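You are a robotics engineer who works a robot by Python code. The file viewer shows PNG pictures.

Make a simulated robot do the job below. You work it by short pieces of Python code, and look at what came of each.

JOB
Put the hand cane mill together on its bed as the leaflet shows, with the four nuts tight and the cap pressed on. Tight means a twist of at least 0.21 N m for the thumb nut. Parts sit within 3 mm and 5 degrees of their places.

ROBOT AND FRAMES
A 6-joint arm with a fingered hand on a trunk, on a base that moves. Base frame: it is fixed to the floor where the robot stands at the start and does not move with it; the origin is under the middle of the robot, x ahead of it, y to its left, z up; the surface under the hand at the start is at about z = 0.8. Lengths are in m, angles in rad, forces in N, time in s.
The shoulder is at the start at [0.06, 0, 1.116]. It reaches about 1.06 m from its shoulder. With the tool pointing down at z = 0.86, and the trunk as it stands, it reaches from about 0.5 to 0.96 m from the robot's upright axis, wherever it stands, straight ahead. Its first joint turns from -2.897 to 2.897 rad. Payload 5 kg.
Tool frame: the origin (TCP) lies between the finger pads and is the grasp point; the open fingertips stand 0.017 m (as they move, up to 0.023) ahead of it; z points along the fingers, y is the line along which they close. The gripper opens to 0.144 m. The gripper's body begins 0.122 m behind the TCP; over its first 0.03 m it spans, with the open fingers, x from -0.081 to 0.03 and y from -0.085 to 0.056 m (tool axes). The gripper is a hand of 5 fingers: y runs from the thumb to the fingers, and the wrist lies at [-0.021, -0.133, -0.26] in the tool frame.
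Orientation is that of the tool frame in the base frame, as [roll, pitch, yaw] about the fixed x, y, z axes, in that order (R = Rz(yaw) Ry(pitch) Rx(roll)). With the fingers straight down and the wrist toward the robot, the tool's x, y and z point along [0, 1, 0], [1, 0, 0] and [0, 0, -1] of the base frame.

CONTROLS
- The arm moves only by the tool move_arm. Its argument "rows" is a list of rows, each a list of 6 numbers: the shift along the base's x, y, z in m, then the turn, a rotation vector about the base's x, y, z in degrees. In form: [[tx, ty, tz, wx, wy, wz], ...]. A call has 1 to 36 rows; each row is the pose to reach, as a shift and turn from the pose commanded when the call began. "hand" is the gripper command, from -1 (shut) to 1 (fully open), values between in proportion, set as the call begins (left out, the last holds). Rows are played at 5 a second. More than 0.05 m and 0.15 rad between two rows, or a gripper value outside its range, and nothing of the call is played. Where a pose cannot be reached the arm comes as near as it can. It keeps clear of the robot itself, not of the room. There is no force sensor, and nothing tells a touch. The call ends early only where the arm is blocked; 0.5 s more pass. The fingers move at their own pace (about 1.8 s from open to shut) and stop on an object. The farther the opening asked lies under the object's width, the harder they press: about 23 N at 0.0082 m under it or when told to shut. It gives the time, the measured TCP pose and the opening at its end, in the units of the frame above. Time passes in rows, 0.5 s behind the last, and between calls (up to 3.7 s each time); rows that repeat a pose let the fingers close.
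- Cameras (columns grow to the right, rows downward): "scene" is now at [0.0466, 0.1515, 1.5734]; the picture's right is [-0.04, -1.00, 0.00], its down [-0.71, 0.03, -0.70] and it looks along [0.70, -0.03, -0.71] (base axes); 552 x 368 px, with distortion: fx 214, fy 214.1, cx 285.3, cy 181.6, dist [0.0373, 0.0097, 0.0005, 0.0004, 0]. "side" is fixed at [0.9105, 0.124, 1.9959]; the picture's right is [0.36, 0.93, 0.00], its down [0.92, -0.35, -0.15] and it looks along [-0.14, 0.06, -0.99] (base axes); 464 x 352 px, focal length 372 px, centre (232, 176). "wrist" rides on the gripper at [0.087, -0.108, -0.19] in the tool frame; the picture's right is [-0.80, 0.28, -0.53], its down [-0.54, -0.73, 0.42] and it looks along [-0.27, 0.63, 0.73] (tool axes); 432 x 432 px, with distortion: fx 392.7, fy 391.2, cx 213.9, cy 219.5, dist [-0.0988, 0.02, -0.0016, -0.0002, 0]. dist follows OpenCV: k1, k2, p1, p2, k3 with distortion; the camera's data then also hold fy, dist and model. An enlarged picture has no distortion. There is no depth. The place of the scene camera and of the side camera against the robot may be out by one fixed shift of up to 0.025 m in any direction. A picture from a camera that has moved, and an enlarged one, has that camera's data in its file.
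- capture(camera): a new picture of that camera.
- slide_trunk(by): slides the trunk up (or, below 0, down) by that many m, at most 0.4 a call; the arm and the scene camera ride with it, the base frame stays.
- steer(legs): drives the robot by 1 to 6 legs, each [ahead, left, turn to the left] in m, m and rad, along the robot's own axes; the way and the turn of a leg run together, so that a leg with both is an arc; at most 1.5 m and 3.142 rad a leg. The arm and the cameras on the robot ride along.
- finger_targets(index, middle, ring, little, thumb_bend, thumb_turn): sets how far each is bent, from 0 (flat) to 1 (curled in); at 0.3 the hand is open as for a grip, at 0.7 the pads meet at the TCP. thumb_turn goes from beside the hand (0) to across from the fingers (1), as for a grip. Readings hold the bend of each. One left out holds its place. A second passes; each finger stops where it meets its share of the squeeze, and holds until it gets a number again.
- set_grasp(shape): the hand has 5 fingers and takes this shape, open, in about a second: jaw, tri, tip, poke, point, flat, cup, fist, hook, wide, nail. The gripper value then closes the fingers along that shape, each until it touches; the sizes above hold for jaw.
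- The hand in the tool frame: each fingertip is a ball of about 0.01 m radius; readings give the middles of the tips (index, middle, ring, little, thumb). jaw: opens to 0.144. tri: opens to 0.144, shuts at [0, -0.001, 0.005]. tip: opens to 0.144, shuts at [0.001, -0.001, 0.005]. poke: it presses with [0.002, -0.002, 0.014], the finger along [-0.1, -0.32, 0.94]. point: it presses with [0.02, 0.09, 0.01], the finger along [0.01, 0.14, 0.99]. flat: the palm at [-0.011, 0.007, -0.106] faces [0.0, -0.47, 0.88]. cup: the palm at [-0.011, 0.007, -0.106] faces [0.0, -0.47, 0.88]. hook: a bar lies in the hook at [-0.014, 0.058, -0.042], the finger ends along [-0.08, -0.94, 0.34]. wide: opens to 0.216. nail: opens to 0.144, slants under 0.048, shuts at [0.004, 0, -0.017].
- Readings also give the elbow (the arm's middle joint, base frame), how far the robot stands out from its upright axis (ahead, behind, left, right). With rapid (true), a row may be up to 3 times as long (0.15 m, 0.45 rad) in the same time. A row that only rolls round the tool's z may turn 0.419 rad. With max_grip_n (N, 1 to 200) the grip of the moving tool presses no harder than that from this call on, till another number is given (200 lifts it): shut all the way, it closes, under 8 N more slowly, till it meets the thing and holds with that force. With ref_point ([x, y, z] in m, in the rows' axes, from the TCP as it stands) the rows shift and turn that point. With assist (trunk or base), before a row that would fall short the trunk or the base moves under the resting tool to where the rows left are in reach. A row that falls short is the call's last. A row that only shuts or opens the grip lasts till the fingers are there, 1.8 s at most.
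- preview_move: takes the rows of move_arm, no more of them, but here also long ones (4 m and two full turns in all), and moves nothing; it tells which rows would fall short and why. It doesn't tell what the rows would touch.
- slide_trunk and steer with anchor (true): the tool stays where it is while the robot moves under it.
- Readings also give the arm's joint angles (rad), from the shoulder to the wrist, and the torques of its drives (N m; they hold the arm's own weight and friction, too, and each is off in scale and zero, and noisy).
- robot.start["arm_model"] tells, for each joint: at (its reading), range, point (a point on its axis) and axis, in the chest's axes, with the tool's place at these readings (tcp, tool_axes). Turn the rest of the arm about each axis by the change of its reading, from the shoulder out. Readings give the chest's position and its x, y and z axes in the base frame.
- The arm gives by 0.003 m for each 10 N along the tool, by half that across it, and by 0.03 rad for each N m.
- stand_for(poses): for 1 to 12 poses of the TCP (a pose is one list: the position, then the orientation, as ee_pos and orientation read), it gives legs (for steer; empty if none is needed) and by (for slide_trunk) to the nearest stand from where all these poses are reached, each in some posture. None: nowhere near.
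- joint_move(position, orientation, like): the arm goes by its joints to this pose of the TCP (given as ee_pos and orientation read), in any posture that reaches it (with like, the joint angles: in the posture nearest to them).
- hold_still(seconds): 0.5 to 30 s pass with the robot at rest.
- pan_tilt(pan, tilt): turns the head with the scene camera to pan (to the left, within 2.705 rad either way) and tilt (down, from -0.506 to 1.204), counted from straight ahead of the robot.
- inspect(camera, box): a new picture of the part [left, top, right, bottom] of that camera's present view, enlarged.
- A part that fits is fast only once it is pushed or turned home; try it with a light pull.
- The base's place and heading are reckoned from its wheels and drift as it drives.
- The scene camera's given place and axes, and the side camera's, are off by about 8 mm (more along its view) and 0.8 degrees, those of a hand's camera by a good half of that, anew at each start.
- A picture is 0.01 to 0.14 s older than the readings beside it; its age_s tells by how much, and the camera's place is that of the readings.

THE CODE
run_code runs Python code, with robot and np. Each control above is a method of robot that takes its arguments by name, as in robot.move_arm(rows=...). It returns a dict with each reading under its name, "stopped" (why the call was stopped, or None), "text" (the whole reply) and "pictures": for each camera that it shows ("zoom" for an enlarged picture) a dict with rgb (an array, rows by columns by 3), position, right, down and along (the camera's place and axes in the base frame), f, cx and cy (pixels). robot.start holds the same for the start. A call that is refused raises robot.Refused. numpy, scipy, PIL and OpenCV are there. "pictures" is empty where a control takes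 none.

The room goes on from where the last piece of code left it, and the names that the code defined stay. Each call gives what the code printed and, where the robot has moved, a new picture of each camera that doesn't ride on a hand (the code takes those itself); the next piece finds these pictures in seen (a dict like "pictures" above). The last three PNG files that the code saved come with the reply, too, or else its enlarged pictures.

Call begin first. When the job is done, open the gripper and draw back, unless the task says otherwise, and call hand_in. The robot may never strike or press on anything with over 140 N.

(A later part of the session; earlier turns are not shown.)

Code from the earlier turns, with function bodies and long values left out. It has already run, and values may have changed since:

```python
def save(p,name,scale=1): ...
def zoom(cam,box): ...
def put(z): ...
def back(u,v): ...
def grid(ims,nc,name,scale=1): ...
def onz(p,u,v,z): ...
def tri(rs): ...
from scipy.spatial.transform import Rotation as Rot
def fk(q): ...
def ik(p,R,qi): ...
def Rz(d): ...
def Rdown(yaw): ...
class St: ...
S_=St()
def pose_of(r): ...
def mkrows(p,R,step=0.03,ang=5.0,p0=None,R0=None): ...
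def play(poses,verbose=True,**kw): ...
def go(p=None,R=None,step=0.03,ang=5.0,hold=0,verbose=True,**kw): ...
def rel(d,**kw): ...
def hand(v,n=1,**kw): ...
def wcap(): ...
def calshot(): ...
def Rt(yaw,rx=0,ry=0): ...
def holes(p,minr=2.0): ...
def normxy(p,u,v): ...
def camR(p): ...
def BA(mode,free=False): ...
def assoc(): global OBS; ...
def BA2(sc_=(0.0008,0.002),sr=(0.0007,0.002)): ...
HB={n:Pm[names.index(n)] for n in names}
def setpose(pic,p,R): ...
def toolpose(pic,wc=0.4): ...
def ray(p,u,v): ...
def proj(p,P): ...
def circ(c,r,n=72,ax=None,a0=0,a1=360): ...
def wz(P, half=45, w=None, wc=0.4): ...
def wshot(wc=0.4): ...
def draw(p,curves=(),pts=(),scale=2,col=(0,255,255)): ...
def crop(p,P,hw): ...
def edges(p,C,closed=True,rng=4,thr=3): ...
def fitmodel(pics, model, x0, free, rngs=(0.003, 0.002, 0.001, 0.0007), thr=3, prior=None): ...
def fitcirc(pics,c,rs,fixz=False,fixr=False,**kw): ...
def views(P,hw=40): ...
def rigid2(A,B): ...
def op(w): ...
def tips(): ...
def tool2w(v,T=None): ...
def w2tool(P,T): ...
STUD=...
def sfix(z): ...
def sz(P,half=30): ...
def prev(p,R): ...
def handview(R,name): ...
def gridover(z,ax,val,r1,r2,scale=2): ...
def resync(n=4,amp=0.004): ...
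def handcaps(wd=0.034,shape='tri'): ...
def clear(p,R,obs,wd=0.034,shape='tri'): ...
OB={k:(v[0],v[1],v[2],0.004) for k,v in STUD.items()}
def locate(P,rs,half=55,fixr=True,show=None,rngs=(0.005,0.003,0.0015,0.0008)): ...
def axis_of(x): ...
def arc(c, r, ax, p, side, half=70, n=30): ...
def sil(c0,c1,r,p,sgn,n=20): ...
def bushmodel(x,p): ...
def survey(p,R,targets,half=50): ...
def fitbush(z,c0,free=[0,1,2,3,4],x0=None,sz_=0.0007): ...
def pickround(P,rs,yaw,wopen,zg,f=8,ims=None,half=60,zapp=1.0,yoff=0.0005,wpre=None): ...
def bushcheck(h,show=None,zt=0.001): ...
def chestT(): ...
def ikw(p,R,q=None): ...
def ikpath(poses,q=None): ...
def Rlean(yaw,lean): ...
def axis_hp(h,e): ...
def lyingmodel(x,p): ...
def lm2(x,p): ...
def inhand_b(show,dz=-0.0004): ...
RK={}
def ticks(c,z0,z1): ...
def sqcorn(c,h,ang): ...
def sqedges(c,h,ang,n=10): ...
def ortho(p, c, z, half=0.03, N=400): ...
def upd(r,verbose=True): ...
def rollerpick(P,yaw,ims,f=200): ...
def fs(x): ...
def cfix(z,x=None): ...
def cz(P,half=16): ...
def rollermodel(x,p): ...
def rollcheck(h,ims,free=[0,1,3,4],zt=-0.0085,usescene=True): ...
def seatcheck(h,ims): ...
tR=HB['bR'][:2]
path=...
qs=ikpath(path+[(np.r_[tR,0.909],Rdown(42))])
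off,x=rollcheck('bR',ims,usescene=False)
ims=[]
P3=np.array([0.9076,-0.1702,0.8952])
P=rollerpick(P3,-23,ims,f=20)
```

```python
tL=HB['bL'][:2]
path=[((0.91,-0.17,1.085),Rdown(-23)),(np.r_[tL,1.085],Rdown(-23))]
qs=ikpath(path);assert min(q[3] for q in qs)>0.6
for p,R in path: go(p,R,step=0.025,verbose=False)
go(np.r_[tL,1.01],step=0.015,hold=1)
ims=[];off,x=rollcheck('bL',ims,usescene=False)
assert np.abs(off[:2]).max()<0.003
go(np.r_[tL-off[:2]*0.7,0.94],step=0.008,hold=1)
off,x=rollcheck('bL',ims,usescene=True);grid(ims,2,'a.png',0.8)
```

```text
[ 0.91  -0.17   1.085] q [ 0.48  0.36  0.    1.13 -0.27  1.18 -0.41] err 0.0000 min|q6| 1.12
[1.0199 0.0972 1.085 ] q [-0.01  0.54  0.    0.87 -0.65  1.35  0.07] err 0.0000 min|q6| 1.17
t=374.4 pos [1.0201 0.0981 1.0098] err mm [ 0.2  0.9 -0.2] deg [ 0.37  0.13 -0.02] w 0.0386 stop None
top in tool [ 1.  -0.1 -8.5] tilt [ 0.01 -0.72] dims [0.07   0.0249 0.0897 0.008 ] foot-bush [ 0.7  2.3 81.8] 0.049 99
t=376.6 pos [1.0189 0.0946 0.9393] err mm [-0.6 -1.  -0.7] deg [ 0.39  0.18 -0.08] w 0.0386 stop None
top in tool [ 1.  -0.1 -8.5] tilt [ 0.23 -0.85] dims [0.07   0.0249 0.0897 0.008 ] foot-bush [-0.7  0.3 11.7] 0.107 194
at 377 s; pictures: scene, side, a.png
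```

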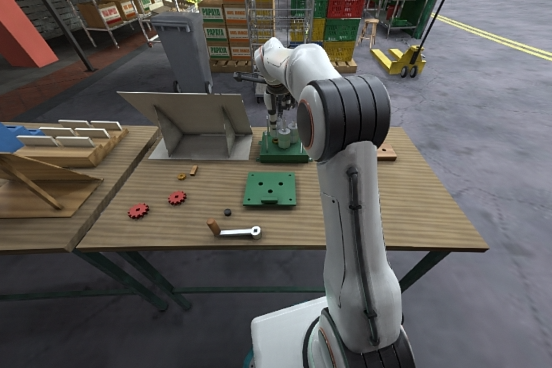

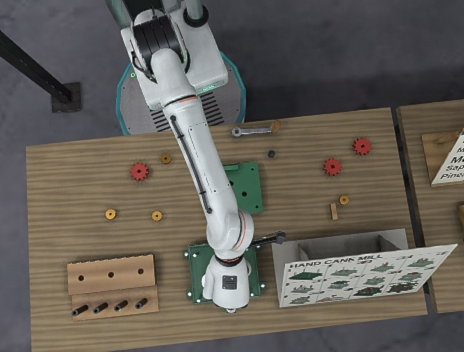

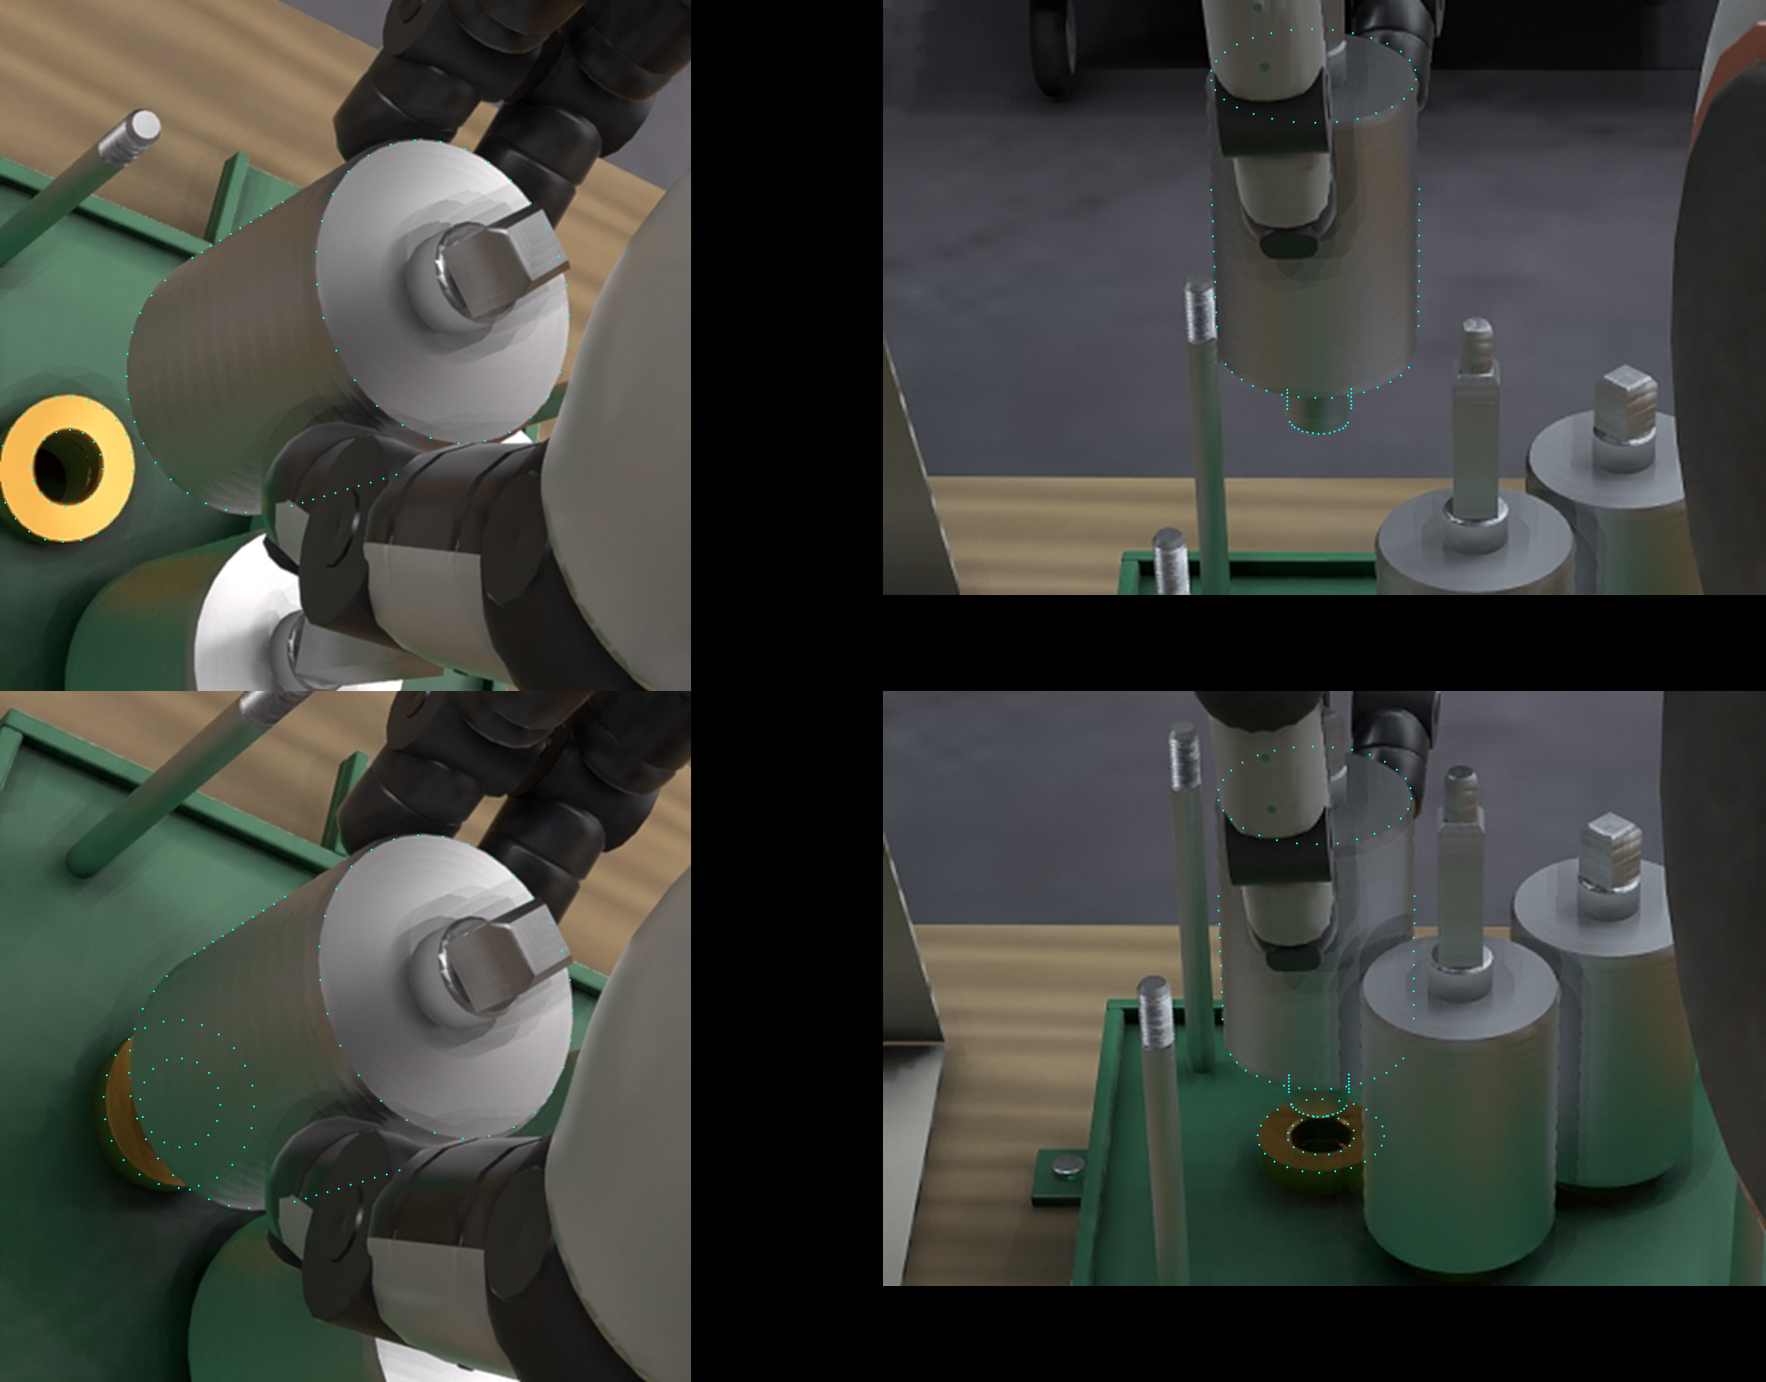

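```python
ims=[]
rel([0.0005,-0.0002,-0.0095],step=0.004,verbose=False)
print(S_.r['joint torques'])
rel([0,0,-0.008],step=0.0015,hold=1);t0=np.array(S_.r['joint torques']);print(t0)
off,x=rollcheck('bL',ims,usescene=False)
assert abs(x[3:5]).max()<0.035 and np.abs(off[:2]).max()<0.002
rel([0,0.0006,-0.013],step=0.002,hold=1);print(S_.r['joint torques'])
hand(op(0.054),n=2)
rel([0,0,0.04],step=0.008,verbose=False)
rel([0,0,0.08],step=0.02,hold=1)
seatcheck('bL',ims)
grid(ims,2,'a.png',0.8)
```

```text
[-0.77, -42.17, 0.08, -22.85, -1.15, -2.81, 0.04]
t=379.3 pos [1.0205 0.095  0.9205] err mm [ 0.5 -0.4 -2. ] deg [ 0.28  0.23 -0.08] w 0.0394 stop None
[ -0.92 -42.36  -0.23 -23.14  -1.01  -2.71  -0.03]
top in tool [ 0.7 -0.2 -8.5] tilt [-0.13 -0.95] dims [0.07   0.0249 0.0897 0.008 ] foot-bush [ 0.7  0.2 -6.3] 0.041 102
t=381.4 pos [1.0212 0.0955 0.9091] err mm [ 1.2 -0.5 -0.4] deg [ 0.28  0.23 -0.08] w 0.0394 stop None
[-0.28, -41.26, -0.09, -21.69, -0.95, -2.66, -0.01]
t=383.1 pos [1.0209 0.0951 0.9089] err mm [ 0.9 -0.9 -0.6] deg [ 0.39  0.18 -0.08] w 0.0523 stop None
t=386.2 pos [1.0185 0.0954 1.0279] err mm [-1.5 -0.6 -1.6] deg [ 0.39  0.18 -0.08] w 0.0523 stop None
bL top - place [ 0.5 -0.2  0.6] tilt [-0.05 -0.06] 0.069
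at 386 s; pictures: scene, side, a.png
```

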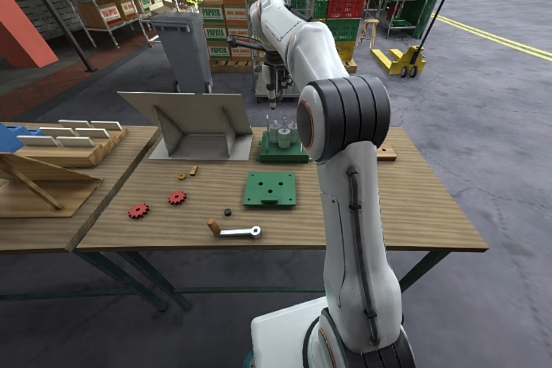

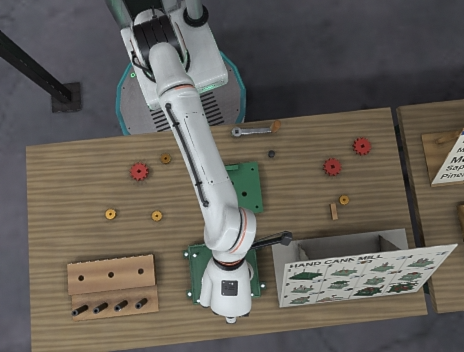

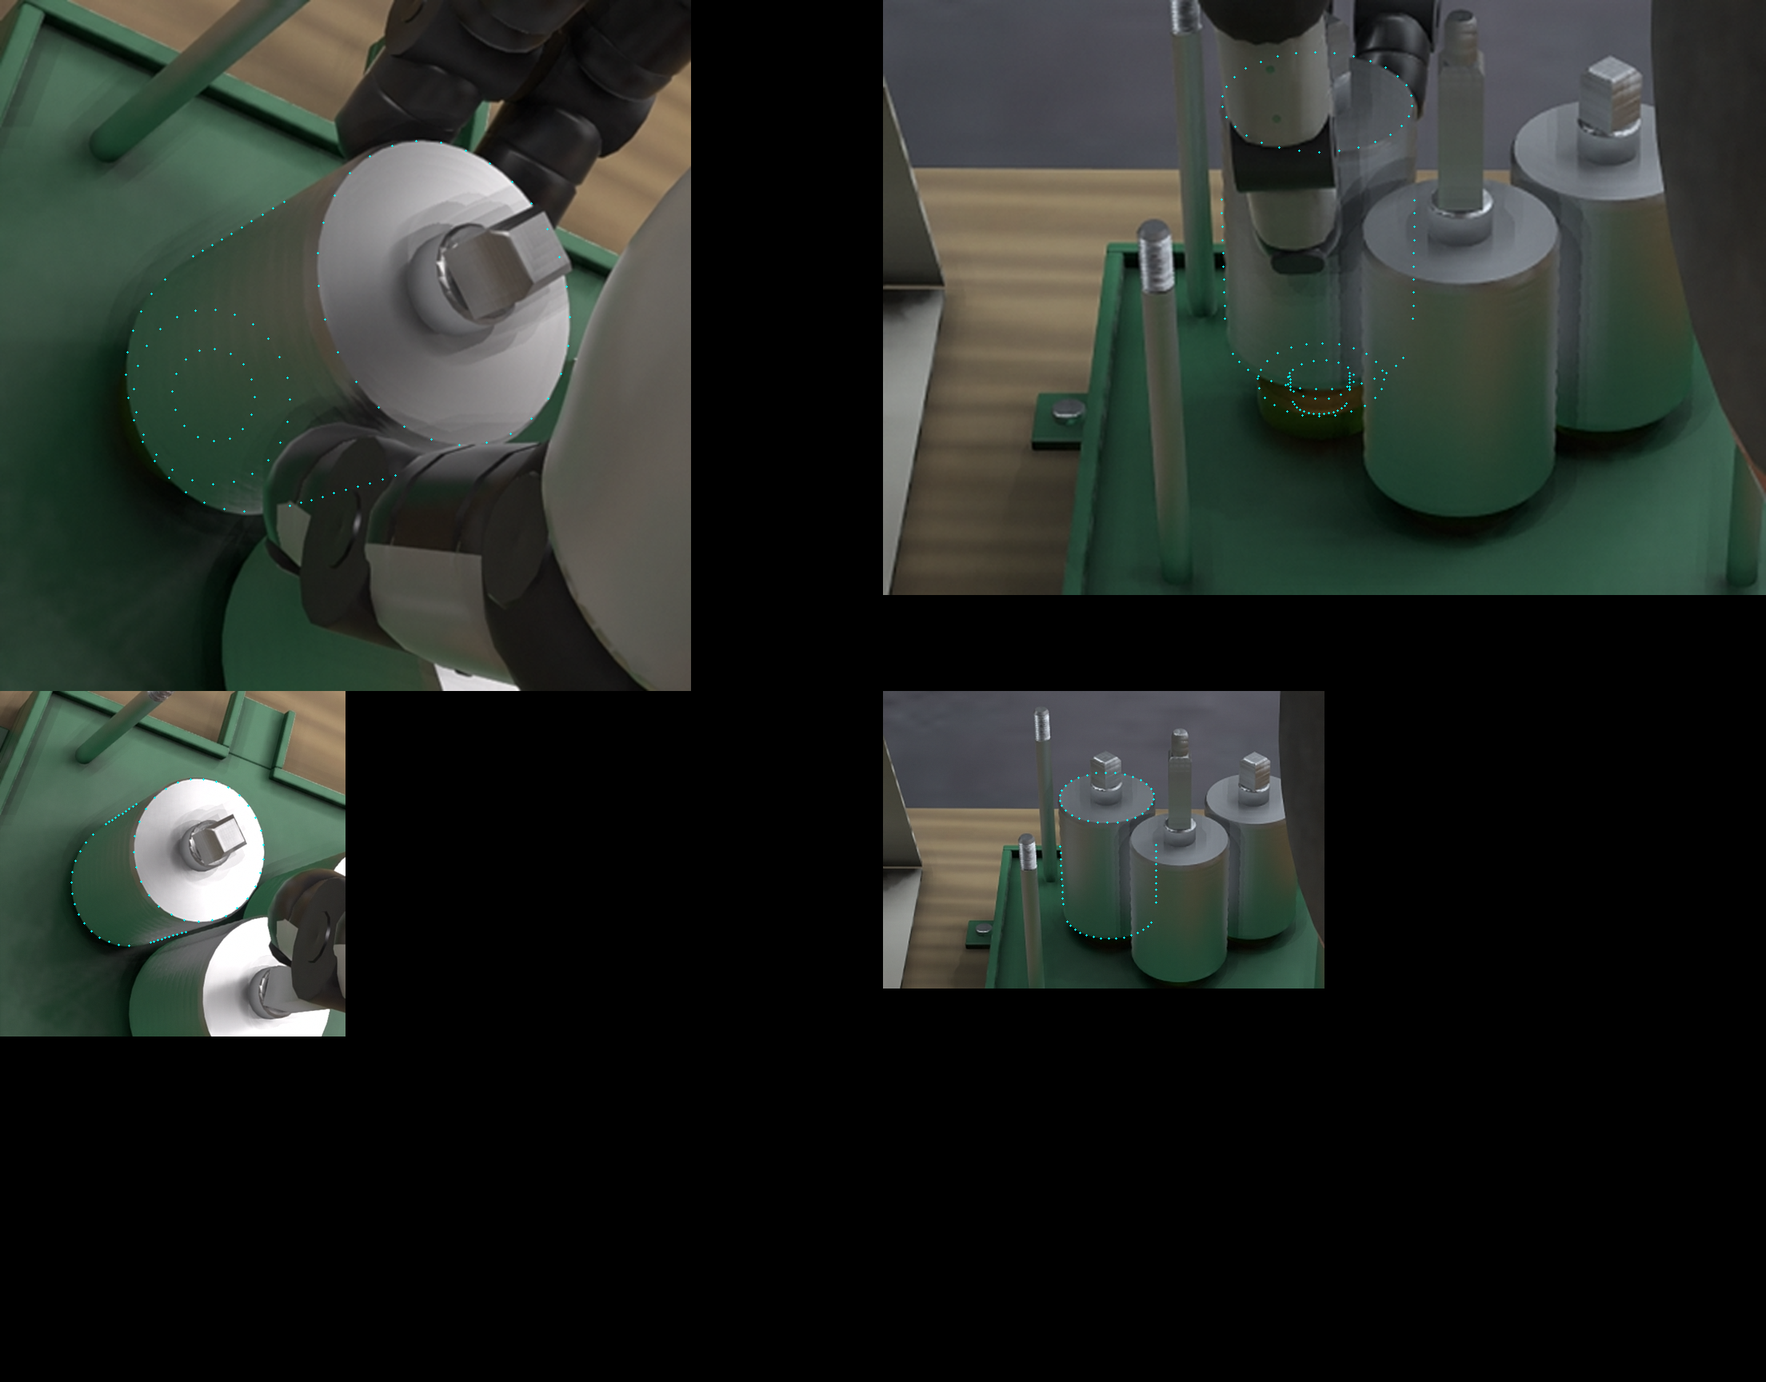

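```python
go((0.93,-0.10,1.04),Rdown(-15),verbose=False)
LC=np.array([1.012,0.223,1.063])
a=sz(LC,20);b=cz(LC,12)
grid([draw(a,[],[LC],scale=1),draw(b,[],[LC],scale=1)],2,'a.png',1.5)
OB3=dict(OB)
for k in 'NLR':
    OB3['r'+k]=(*HB['b'+k][:2],0.918,0.025);OB3['s'+k]=(*HB['b'+k][:2],0.982 if k=='N' else 0.943,0.008)
nn_=np.array([np.cos(np.radians(-15)),np.sin(np.radians(-15))]);tt_=np.array([-nn_[1],nn_[0]])
LEAF={'leaf%d'%i:(*(LC[:2]+tt_*0.012*i),LC[2]+0.003,0.005) for i in range(10)}
LEAF.update({'leafb%d'%i:(*(LC[:2]+nn_*0.012*i),LC[2]+0.003-0.028*i,0.005) for i in range(1,9)})
OB3.update(LEAF)
for k in STUD:
    ob={n:v for n,v in OB3.items() if n!=k}
    for zz in (0.912,0.93):
        print(k,zz,[(y,round(clear(np.r_[STUD[k][:2],zz],Rdown(y),ob,0.03)[0]*1e3),clear(np.r_[STUD[k][:2],zz],Rdown(y),ob,0.03)[1]) for y in range(-40,50,10)])
    print('  q4 at 1.03',[(y,round(ikw(np.r_[STUD[k][:2],1.03],Rdown(y),np.array([0.2,0.6,0,0.9,0,1.3,-0.8]))[0][3],2)) for y in range(-40,50,10)])
for n in ('S1','S2','S3','S4'): print(n,[(y,round(ikw(np.r_[RK[n][:2],0.98],Rdown(y),np.array([0.6,0.6,0,0.9,0,1.3,-0.8]))[0][3],2)) for y in range(-70,10,10)])
```

```text
NL 0.912 [(-40, 1, 'rL'), (-30, -2, 'rL'), (-20, -3, 'sN'), (-10, -9, 'sN'), (0, -3, 'sN'), (10, 2, 'sN'), (20, 5, 'sN'), (30, 10, 'sN'), (40, 17, 'sN')]
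NL 0.93 [(-40, 10, 'rL'), (-30, 7, 'sN'), (-20, 1, 'sN'), (-10, -4, 'sN'), (0, -1, 'sN'), (10, 4, 'sN'), (20, 7, 'sN'), (30, 11, 'sN'), (40, 18, 'sN')]
  q4 at 1.03 [(-40, np.float64(1.26)), (-30, np.float64(1.32)), (-20, np.float64(1.35)), (-10, np.float64(1.37)), (0, np.float64(1.37)), (10, np.float64(1.34)), (20, np.float64(1.3)), (30, np.float64(1.23)), (40, np.float64(1.14))]
NR 0.912 [(-40, 17, 'rR'), (-30, 13, 'rR'), (-20, 11, 'rR'), (-10, 10, 'rR'), (0, 7, 'rR'), (10, 1, 'rR'), (20, -2, 'rR'), (30, -3, 'rR'), (40, 0, 'rR')]
NR 0.93 [(-40, 23, 'rR'), (-30, 21, 'rR'), (-20, 20, 'rR'), (-10, 19, 'rR'), (0, 14, 'rR'), (10, 10, 'rR'), (20, 7, 'rR'), (30, 7, 'rR'), (40, 9, 'rR')]
  q4 at 1.03 [(-40, np.float64(1.44)), (-30, np.float64(1.47)), (-20, np.float64(1.48)), (-10, np.float64(1.47)), (0, np.float64(1.45)), (10, np.float64(1.4)), (20, np.float64(1.34)), (30, np.float64(1.26)), (40, np.float64(1.15))]
FL 0.912 [(-40, 14, 'rL'), (-30, 10, 'rL'), (-20, 4, 'rL'), (-10, -1, 'rL'), (0, -5, 'rL'), (10, -9, 'rL'), (20, -11, 'rL'), (30, -10, 'rL'), (40, -8, 'rL')]
FL 0.93 [(-40, 15, 'rL'), (-30, 11, 'rL'), (-20, 7, 'rL'), (-10, 4, 'rL'), (0, 1, 'rL'), (10, -1, 'rL'), (20, -1, 'rL'), (30, -1, 'rL'), (40, 0, 'rL')]
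  q4 at 1.03 [(-40, np.float64(0.44)), (-30, np.float64(0.61)), (-20, np.float64(0.69)), (-10, np.float64(0.72)), (0, np.float64(0.7)), (10, np.float64(0.63)), (20, np.float64(0.47)), (30, np.float64(0.21)), (40, np.float64(0.21))]
FR 0.912 [(-40, -9, 'rR'), (-30, -6, 'rR'), (-20, -2, 'rR'), (-10, 3, 'rR'), (0, 8, 'rR'), (10, 14, 'rR'), (20, 19, 'rR'), (30, 18, 'rR'), (40, 13, 'rR')]
FR 0.93 [(-40, -1, 'rR'), (-30, 1, 'rR'), (-20, 4, 'rR'), (-10, 7, 'rR'), (0, 11, 'rR'), (10, 15, 'rR'), (20, 20, 'rR'), (30, 19, 'rR'), (40, 14, 'rR')]
  q4 at 1.03 [(-40, np.float64(0.83)), (-30, np.float64(0.89)), (-20, np.float64(0.91)), (-10, np.float64(0.89)), (0, np.float64(0.84)), (10, np.float64(0.74)), (20, np.float64(0.59)), (30, np.float64(0.21)), (40, np.float64(0.21))]
S1 [(-70, np.float64(0.21)), (-60, np.float64(0.51)), (-50, np.float64(0.58)), (-40, np.float64(0.58)), (-30, np.float64(0.51)), (-20, np.float64(0.21)), (-10, np.float64(0.21)), (0, np.float64(0.21))]
S2 [(-70, np.float64(0.58)), (-60, np.float64(0.71)), (-50, np.float64(0.77)), (-40, np.float64(0.78)), (-30, np.float64(0.76)), (-20, np.float64(0.68)), (-10, np.float64(0.54)), (0, np.float64(0.21))]
S3 [(-70, np.float64(0.69)), (-60, np.float64(0.81)), (-50, np.float64(0.87)), (-40, np.float64(0.9)), (-30, np.float64(0.9)), (-20, np.float64(0.85)), (-10, np.float64(0.77)), (0, np.float64(0.62))]
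S4 [(-70, np.float64(0.73)), (-60, np.float64(0.85)), (-50, np.float64(0.93)), (-40, np.float64(0.97)), (-30, np.float64(0.98)), (-20, np.float64(0.95)), (-10, np.float64(0.89)), (0, np.float64(0.79))]
at 389 s; pictures: scene, side, a.png
```

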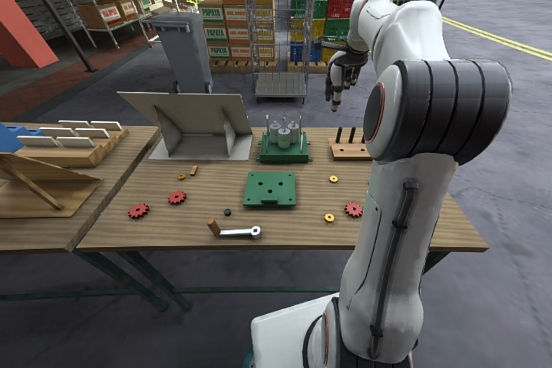

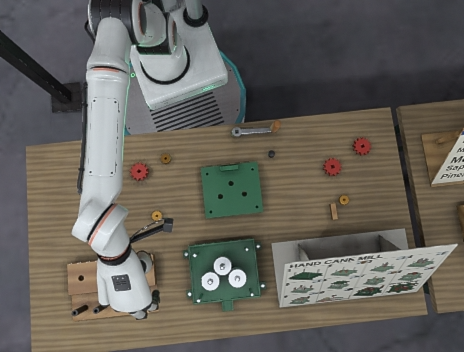

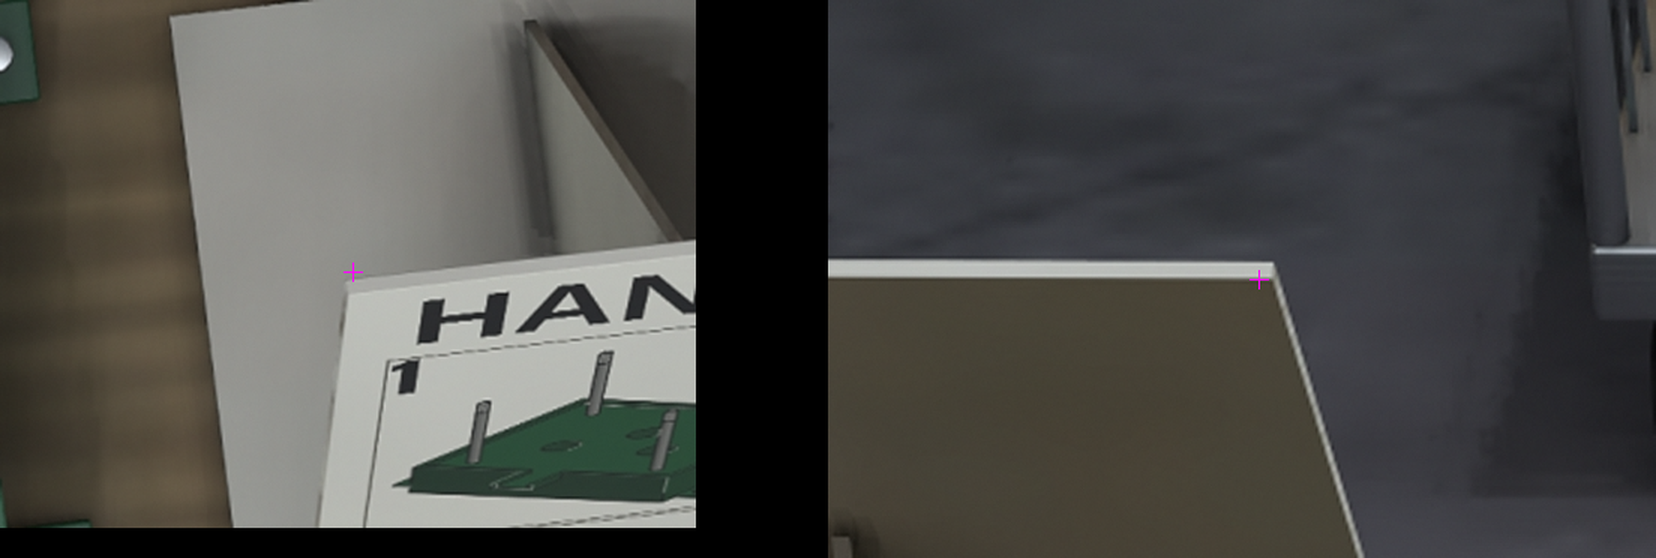

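```python
def spacerpick(P,yaw,ims,f=10):
    P=np.array(P)
    go(np.r_[P[:2],0.98],Rdown(yaw),hand=op(0.04),verbose=False)
    go(P+[0,0,0.025],step=0.02,hold=1,verbose=False)
    w=wshot();z=wz(P,45,w);x,e,n=fitcirc([z],P,[0.009,0.005],fixz=True,fixr=True,rngs=(0.003,0.002,0.001));print(x-np.r_[P,0,0],e,n)
    ims.append(draw(z,[circ(x[:3],0.009,24)],scale=1));assert e<0.25
    P=(P+2*x[:3])/3
    go(P-[0,0,0.006]-S_.R@[0,0.001,0],step=0.008,hold=1)
    w=wshot();z=wz(P,60,w);x,e,n=fitcirc([z],P,[0.009,0.005],fixz=True,fixr=True,rngs=(0.003,0.002,0.001));print(x-np.r_[P,0,0],e,n,w2tool(x[:3],z['tool']))
    ims.append(draw(z,[circ(x[:3],0.009,24)],scale=1));assert e<0.25 and np.linalg.norm(x[:3]-P)<0.003
    hand(op(0.024),verbose=False)
    hand(-1,n=2,max_grip_n=f);print(tips())
    ims.append(wz(P,60))
    rel([0,0,0.025],step=0.004,hold=1);print(tips())
    ims.append(wz(P+[0,0,0.025],60))
ims=[];spacerpick([0.9948,-0.1937,0.8818],-25,ims)
rel([0,0,0.05],step=0.01,hold=1)
ims.append(wshot());ims.append(cz(tool2w([0,0,0.04]),24))
grid(ims,3,'a.png',1.1)
```

```text
[-0.0004 -0.0005  0.      0.009   0.005 ] 0.07325918164125081 134
t=392.8 pos [ 0.9939 -0.1927  0.8741] err mm [ 0.3  0.9 -1.7] deg [ 0.24  0.24 -0.26] w 0.0416 stop None
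[0.0003 0.0003 0.     0.009  0.005 ] 0.10098699984806536 136 [-0.0002  0.001  -0.0067]
t=395.5 pos [ 0.994  -0.1927  0.8742] err mm [ 0.4  0.9 -1.6] deg [ 0.29  0.22 -0.26] w 0.006 stop None
[[ 0.0124  0.0128  0.0064]
 [-0.012   0.0136  0.0059]
 [-0.0009 -0.0151  0.0035]]
t=397.3 pos [ 0.9935 -0.1935  0.8999] err mm [-0.1  0.1 -0.9] deg [ 0.29  0.22 -0.26] w 0.0066 stop None
[[ 0.0136  0.0115  0.0057]
 [-0.0116  0.0129  0.0064]
 [-0.0003 -0.0145  0.0044]]
t=399.1 pos [ 0.9931 -0.1939  0.949 ] err mm [-0.5 -0.3 -1.8] deg [ 0.24  0.24 -0.26] w 0.0049 stop None
at 399 s; pictures: scene, side, a.png
```

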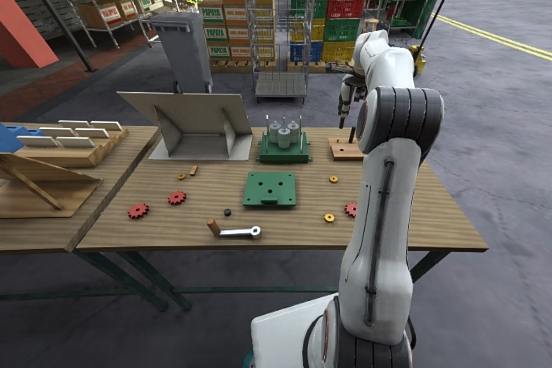

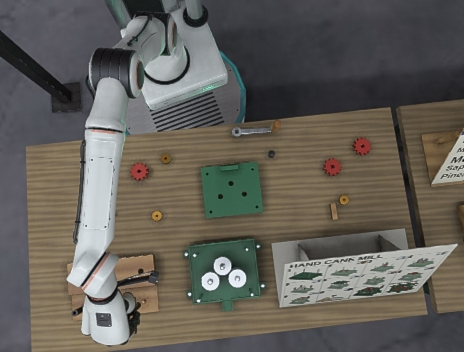

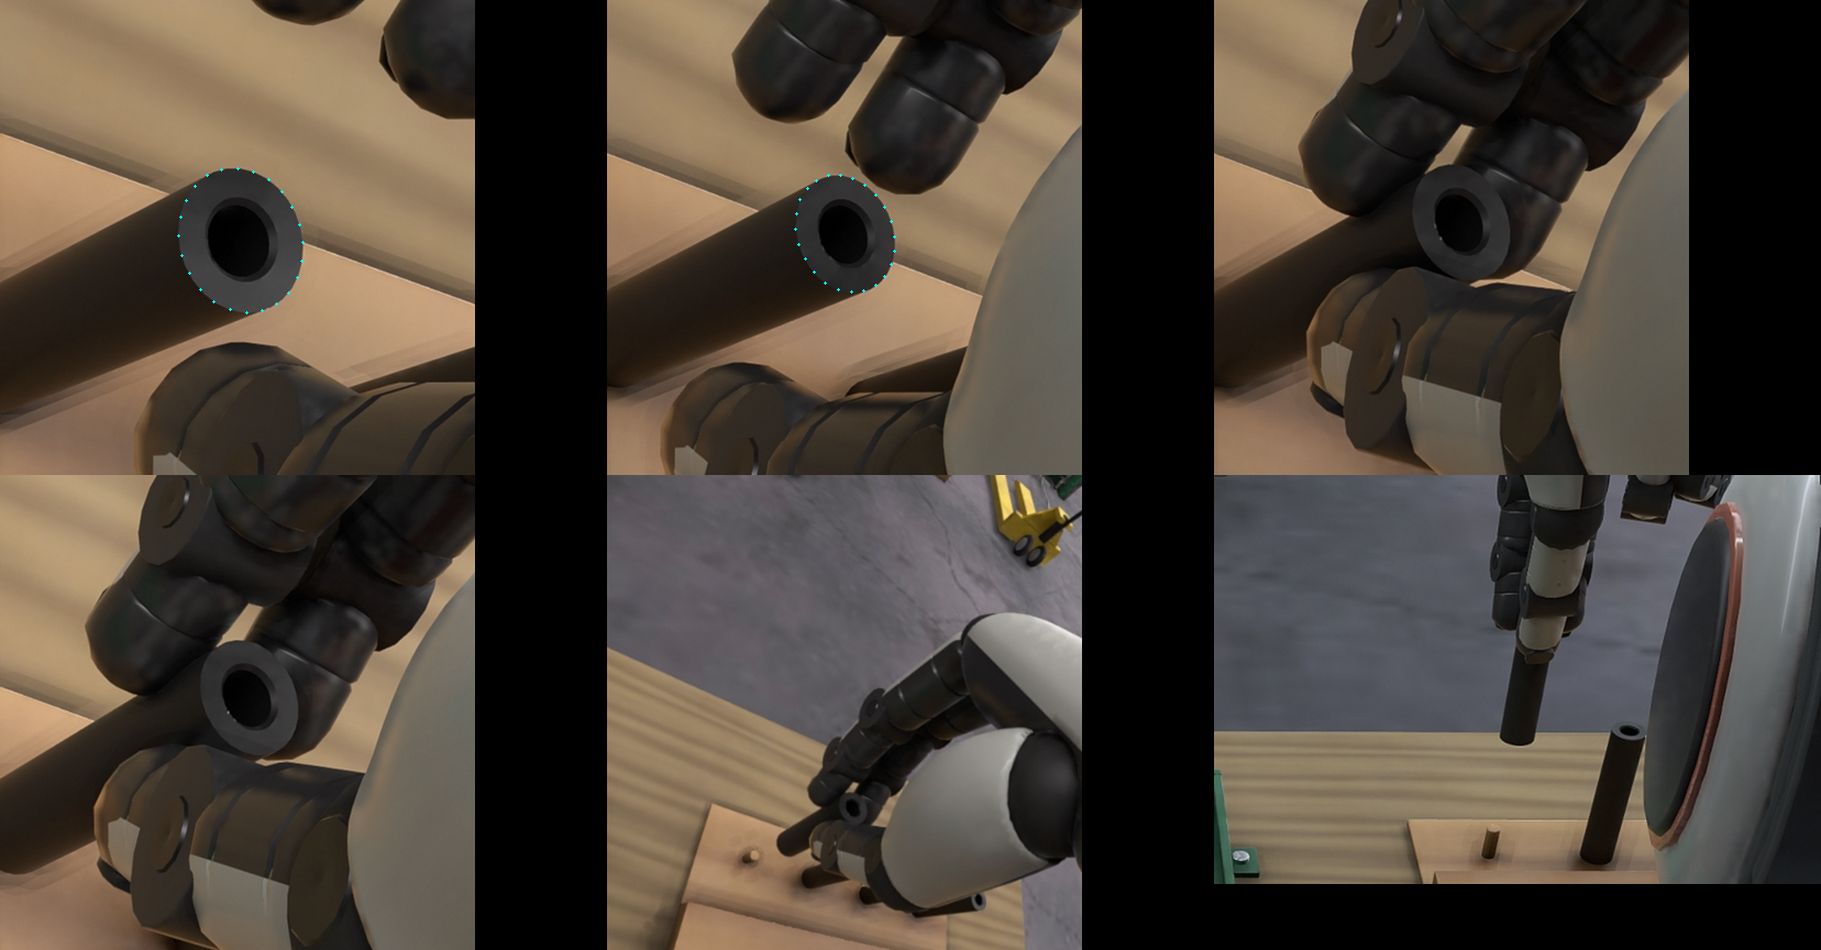

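```python
def studmodel(x,p):
    c=x[:3];up=np.array([0,0,1.])
    return [(arc(c,0.003,up,p,-1,80,16),False)]+[(sil(c-up*0.002,c-up*0.02,0.004,p,s,16),False) for s in(-1,1)]
def camfix(p,model,P,rngs=(0.002,0.0012,0.0007),thr=3,extra=()):
    # shift the camera across its view so that a known feature fits
    v=P-p['position'];v/=np.linalg.norm(v);e1=np.cross(v,[0,0,1.]);e1/=np.linalg.norm(e1);e2=np.cross(v,e1)
    x,e,n=fitmodel([p],lambda x,q:model(np.r_[P+x[0]*e1+x[1]*e2,extra],q),[0.,0.],[0,1],rngs=rngs,thr=thr)
    q=dict(p);d=x[0]*e1+x[1]*e2;q['position']=p['position']-d
    if 'tool' in p: q['tool']=(p['tool'][0]-d,p['tool'][1])
    print('   camfix',p.get('cam','wrist'),np.round(x*1e3,2),round(e,3),n);return q
def spacermodel(x,p):
    a=axis_of(x);c=x[:3];L=x[5];out=[]
    if p.get('cam')!='scene': out+=[(circ(c,0.009,40,a),True),(circ(c,0.005,24,a),True)]
    return out+[(arc(c-a*L,0.009,a,p,1,75),False)]+[(sil(c-a*0.04,c-a*(L-0.002),0.009,p,s),False) for s in(-1,1)]
SL=0.079
def spcheck(k,ims,free=[0,1,3,4],zt=-0.0066,fix=True,usescene=True):
    w=wshot();z=wz(tool2w([0,0,0.035]),62,w);c=cz(STUD[k]+[0,0,0.015],14);c['cam']='scene'
    if fix: z=camfix(z,studmodel,STUD[k]);c=camfix(c,studmodel,STUD[k])
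    top=tool2w([0,0.001,zt],z['tool'])
    x,e,n=fitmodel([z],spacermodel,np.r_[top,0,0,SL],[0,1,3,4],rngs=(0.004,0.003,0.002,0.001),thr=2)
    if usescene: x,e,n=fitmodel([z,c],spacermodel,x,free,rngs=(0.002,0.001,0.0007),thr=2)
    a=axis_of(x);foot=x[:3]-a*x[5]
    print('top in tool',np.round(w2tool(x[:3],z['tool'])*1e3,1),'tilt',np.round(np.degrees(x[3:5]),2),'L',round(x[5],4),'foot-stud',np.round((foot-STUD[k])*1e3,1),round(e,3),n)
    for q in (z,c): ims.append(draw(q,[C[::2] for C,_ in spacermodel(x,q)+studmodel(STUD[k],q)],scale=2))
    return foot-STUD[k],x
go(np.r_[S_.p[:2],1.04],verbose=False)
go(np.r_[STUD['NR'][:2],1.04],Rdown(-25),verbose=False)
go(np.r_[STUD['NR'][:2],1.028],hold=1)
ims=[];off,x=spcheck('NR',ims,[0,1,3,4,5]);grid(ims,2,'a.png',0.9)
```

```text
t=403.4 pos [0.9202 0.0104 1.0268] err mm [ 1.5 -0.3 -1.2] deg [ 0.24  0.24 -0.26] w 0.0045 stop None
   camfix wrist [ 0.45 -2.32] 0.034 22
   camfix scene [-0.3   0.02] 0.054 39
top in tool [-0.5  4.  -6.6] tilt [2.93 1.05] L 0.0819 foot-stud [-0.7 -2.   8.8] 0.073 169
at 403 s; pictures: scene, side, a.png
```

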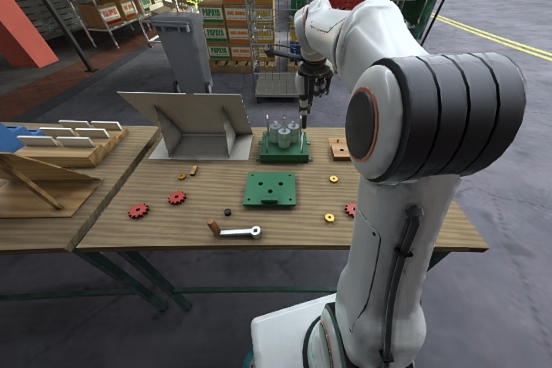

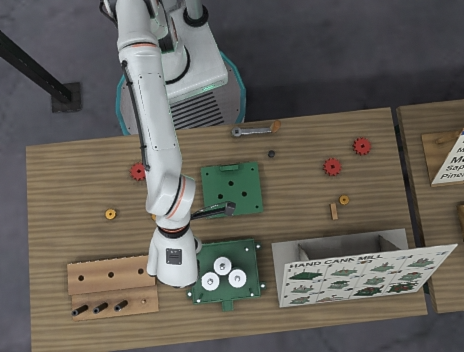

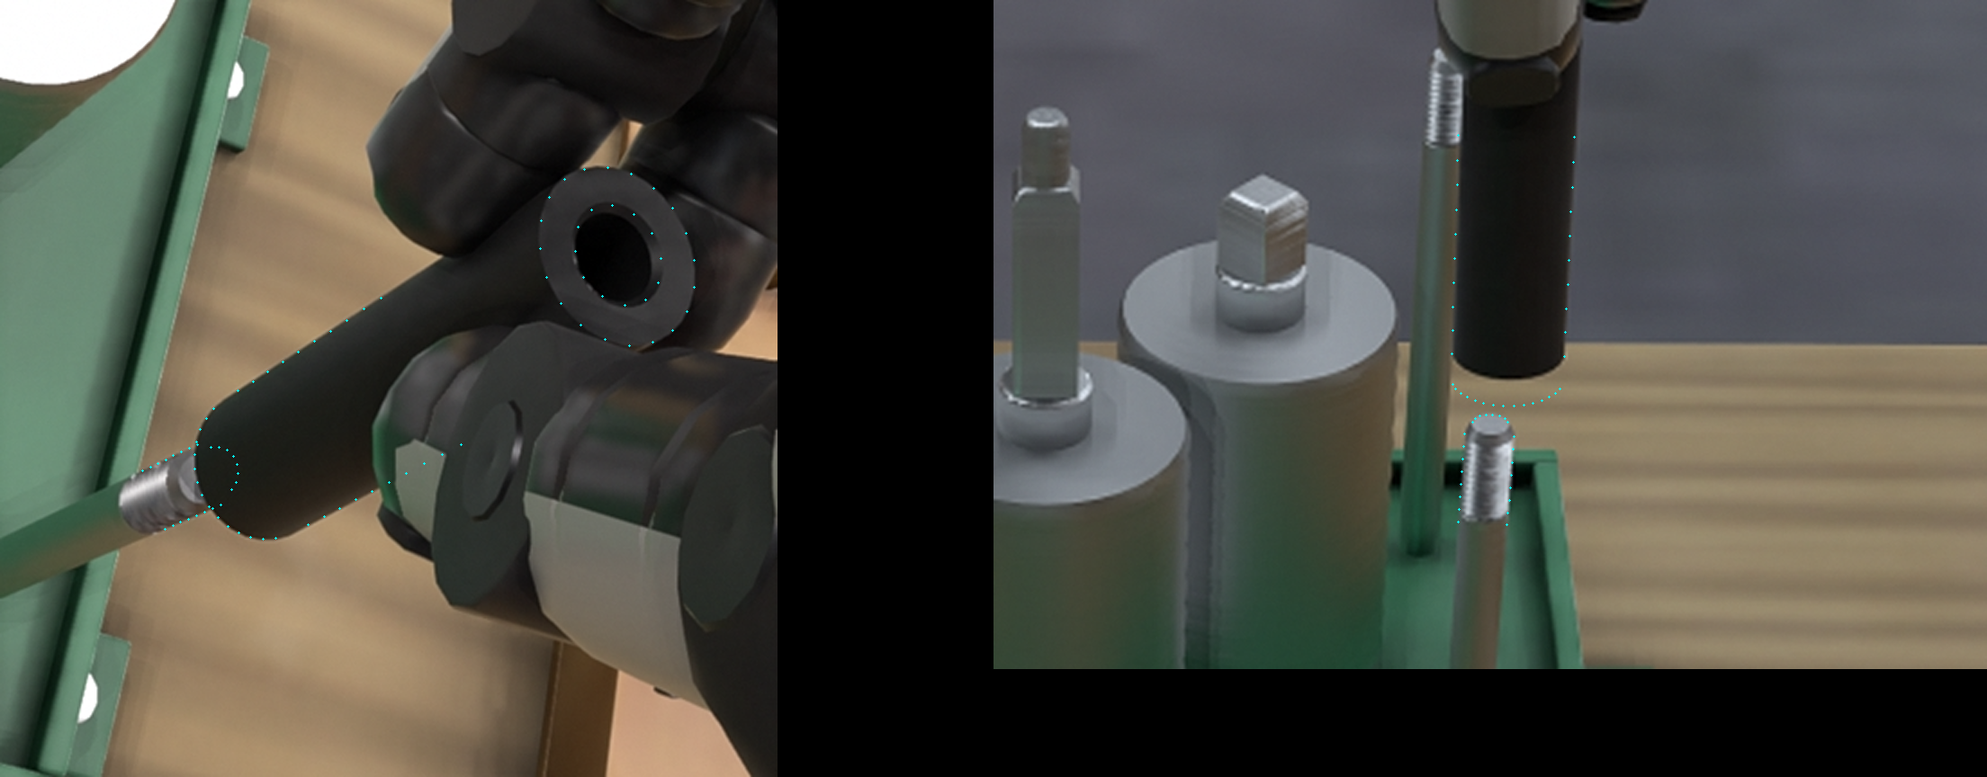

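```python
def camfix(p,model,P,rngs=(0.002,0.0012,0.0007),thr=3,extra=(),free=[0,1]):
    v=P-p['position'];v/=np.linalg.norm(v);e1=np.cross(v,[0,0,1.]);e1/=np.linalg.norm(e1);e2=np.cross(v,e1)
    x,e,n=fitmodel([p],lambda x,q:model(np.r_[P+x[0]*e1+x[1]*e2,extra],q),[0.,0.],free,rngs=rngs,thr=thr)
    q=dict(p);d=x[0]*e1+x[1]*e2;q['position']=p['position']-d
    if 'tool' in p: q['tool']=(p['tool'][0]-d,p['tool'][1])
    print('   camfix',p.get('cam','wrist'),np.round(x*1e3,2),round(e,3),n);return q
def studside(x,p):
    c=x[:3];up=np.array([0,0,1.]);return [(sil(c-up*0.008,c-up*0.03,0.004,p,s,16),False) for s in(-1,1)]
def spcheck(k,ims,free=[0,1,3,4],zt=-0.0066,fix=True,usescene=True,L0=None):
    w=wshot();z=wz(tool2w([0,0,0.042]),66,w);c=cz(STUD[k]+[0,0,0.015],14);c['cam']='scene'
    if fix: z=camfix(z,studside,STUD[k],free=[0]);c=camfix(c,studmodel,STUD[k])
    top=tool2w([0,0.003,zt],z['tool'])
    x,e,n=fitmodel([z],spacermodel,np.r_[top,0.01,0,L0 or SL],[0,1,3,4],rngs=(0.004,0.003,0.002,0.001),thr=2)
    if usescene: x,e,n=fitmodel([z,c],spacermodel,x,free,rngs=(0.004,0.002,0.001,0.0007),thr=2)
    a=axis_of(x);foot=x[:3]-a*x[5]
    print('top in tool',np.round(w2tool(x[:3],z['tool'])*1e3,1),'tilt',np.round(np.degrees(x[3:5]),2),'L',round(x[5],4),'foot-stud',np.round((foot-STUD[k])*1e3,1),round(e,3),n)
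    for q in (z,c): ims.append(draw(q,[C[::2] for C,_ in spacermodel(x,q)+studmodel(STUD[k],q)],scale=2))
    return foot-STUD[k],x
ims=[];off,x=spcheck('NR',ims,[0,1,3,4,5],L0=0.077);grid(ims,2,'a.png',0.9)
```

```text
camfix wrist [0.4 0. ] 0.009 27
   camfix scene [-0.3   0.02] 0.055 39
top in tool [-0.4  3.9 -6.6] tilt [ 3.6  -0.19] L 0.0782 foot-stud [-0.7 -2.  13.6] 0.099 180
at 403 s; pictures: a.png
```

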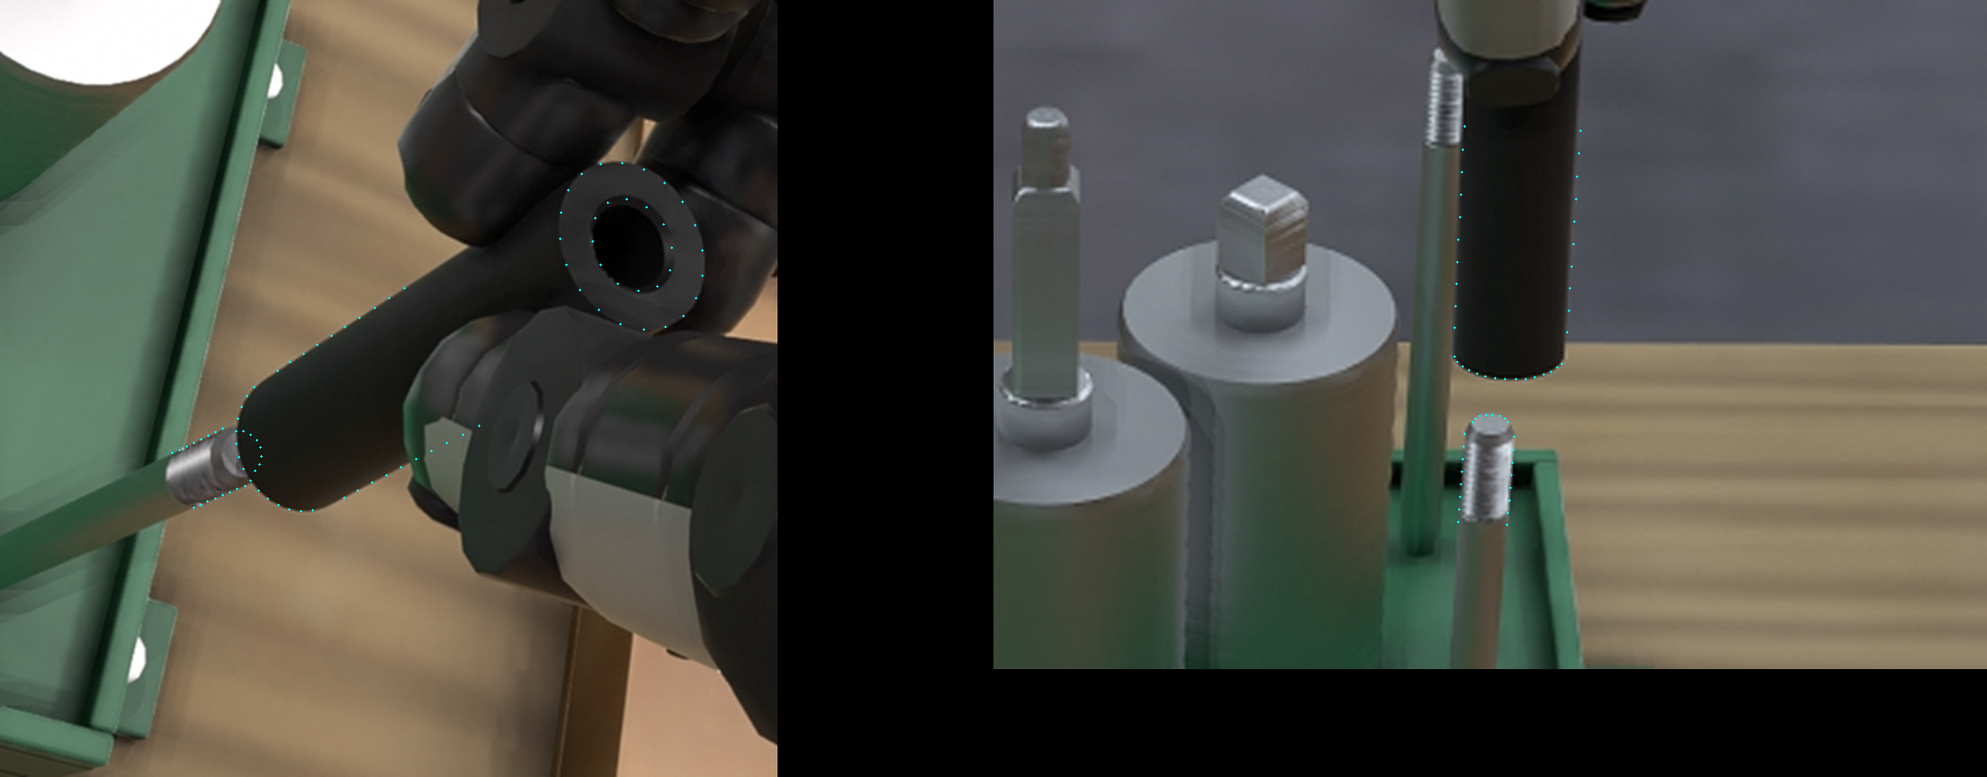

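```python
SL=0.0783
def upright(a,pivot,shift,gain=1.0,**kw):
    v=np.cross(a,[0,0,1.]);Q=Rot.from_rotvec(v/max(np.linalg.norm(v),1e-9)*np.arcsin(np.linalg.norm(v))*gain).as_matrix()
    return go(pivot+Q@(S_.p-pivot)+shift,Q@S_.R,**kw)
upright(axis_of(x),STUD['NR']+off,[-off[0],-off[1],-off[2]+0.004],step=0.005,ang=2,hold=1)
ims=[];off,x=spcheck('NR',ims);grid(ims,2,'a.png',0.9)
```

```text
t=404.6 pos [0.9147 0.0121 1.0171] err mm [-0.2 -0.9 -1.2] deg [ 0.22  0.13 -0.  ] w 0.0039 stop None
   camfix wrist [0.42 0.  ] 0.046 20
   camfix scene [ -0.61 -67.85] 0.076 4
top in tool [-1.3  4.4 -6.6] tilt [ 0.36 -2.35] L 0.0783 foot-stud [-0.9  2.2  3.6] 0.064 128
at 405 s; pictures: scene, side, a.png
```

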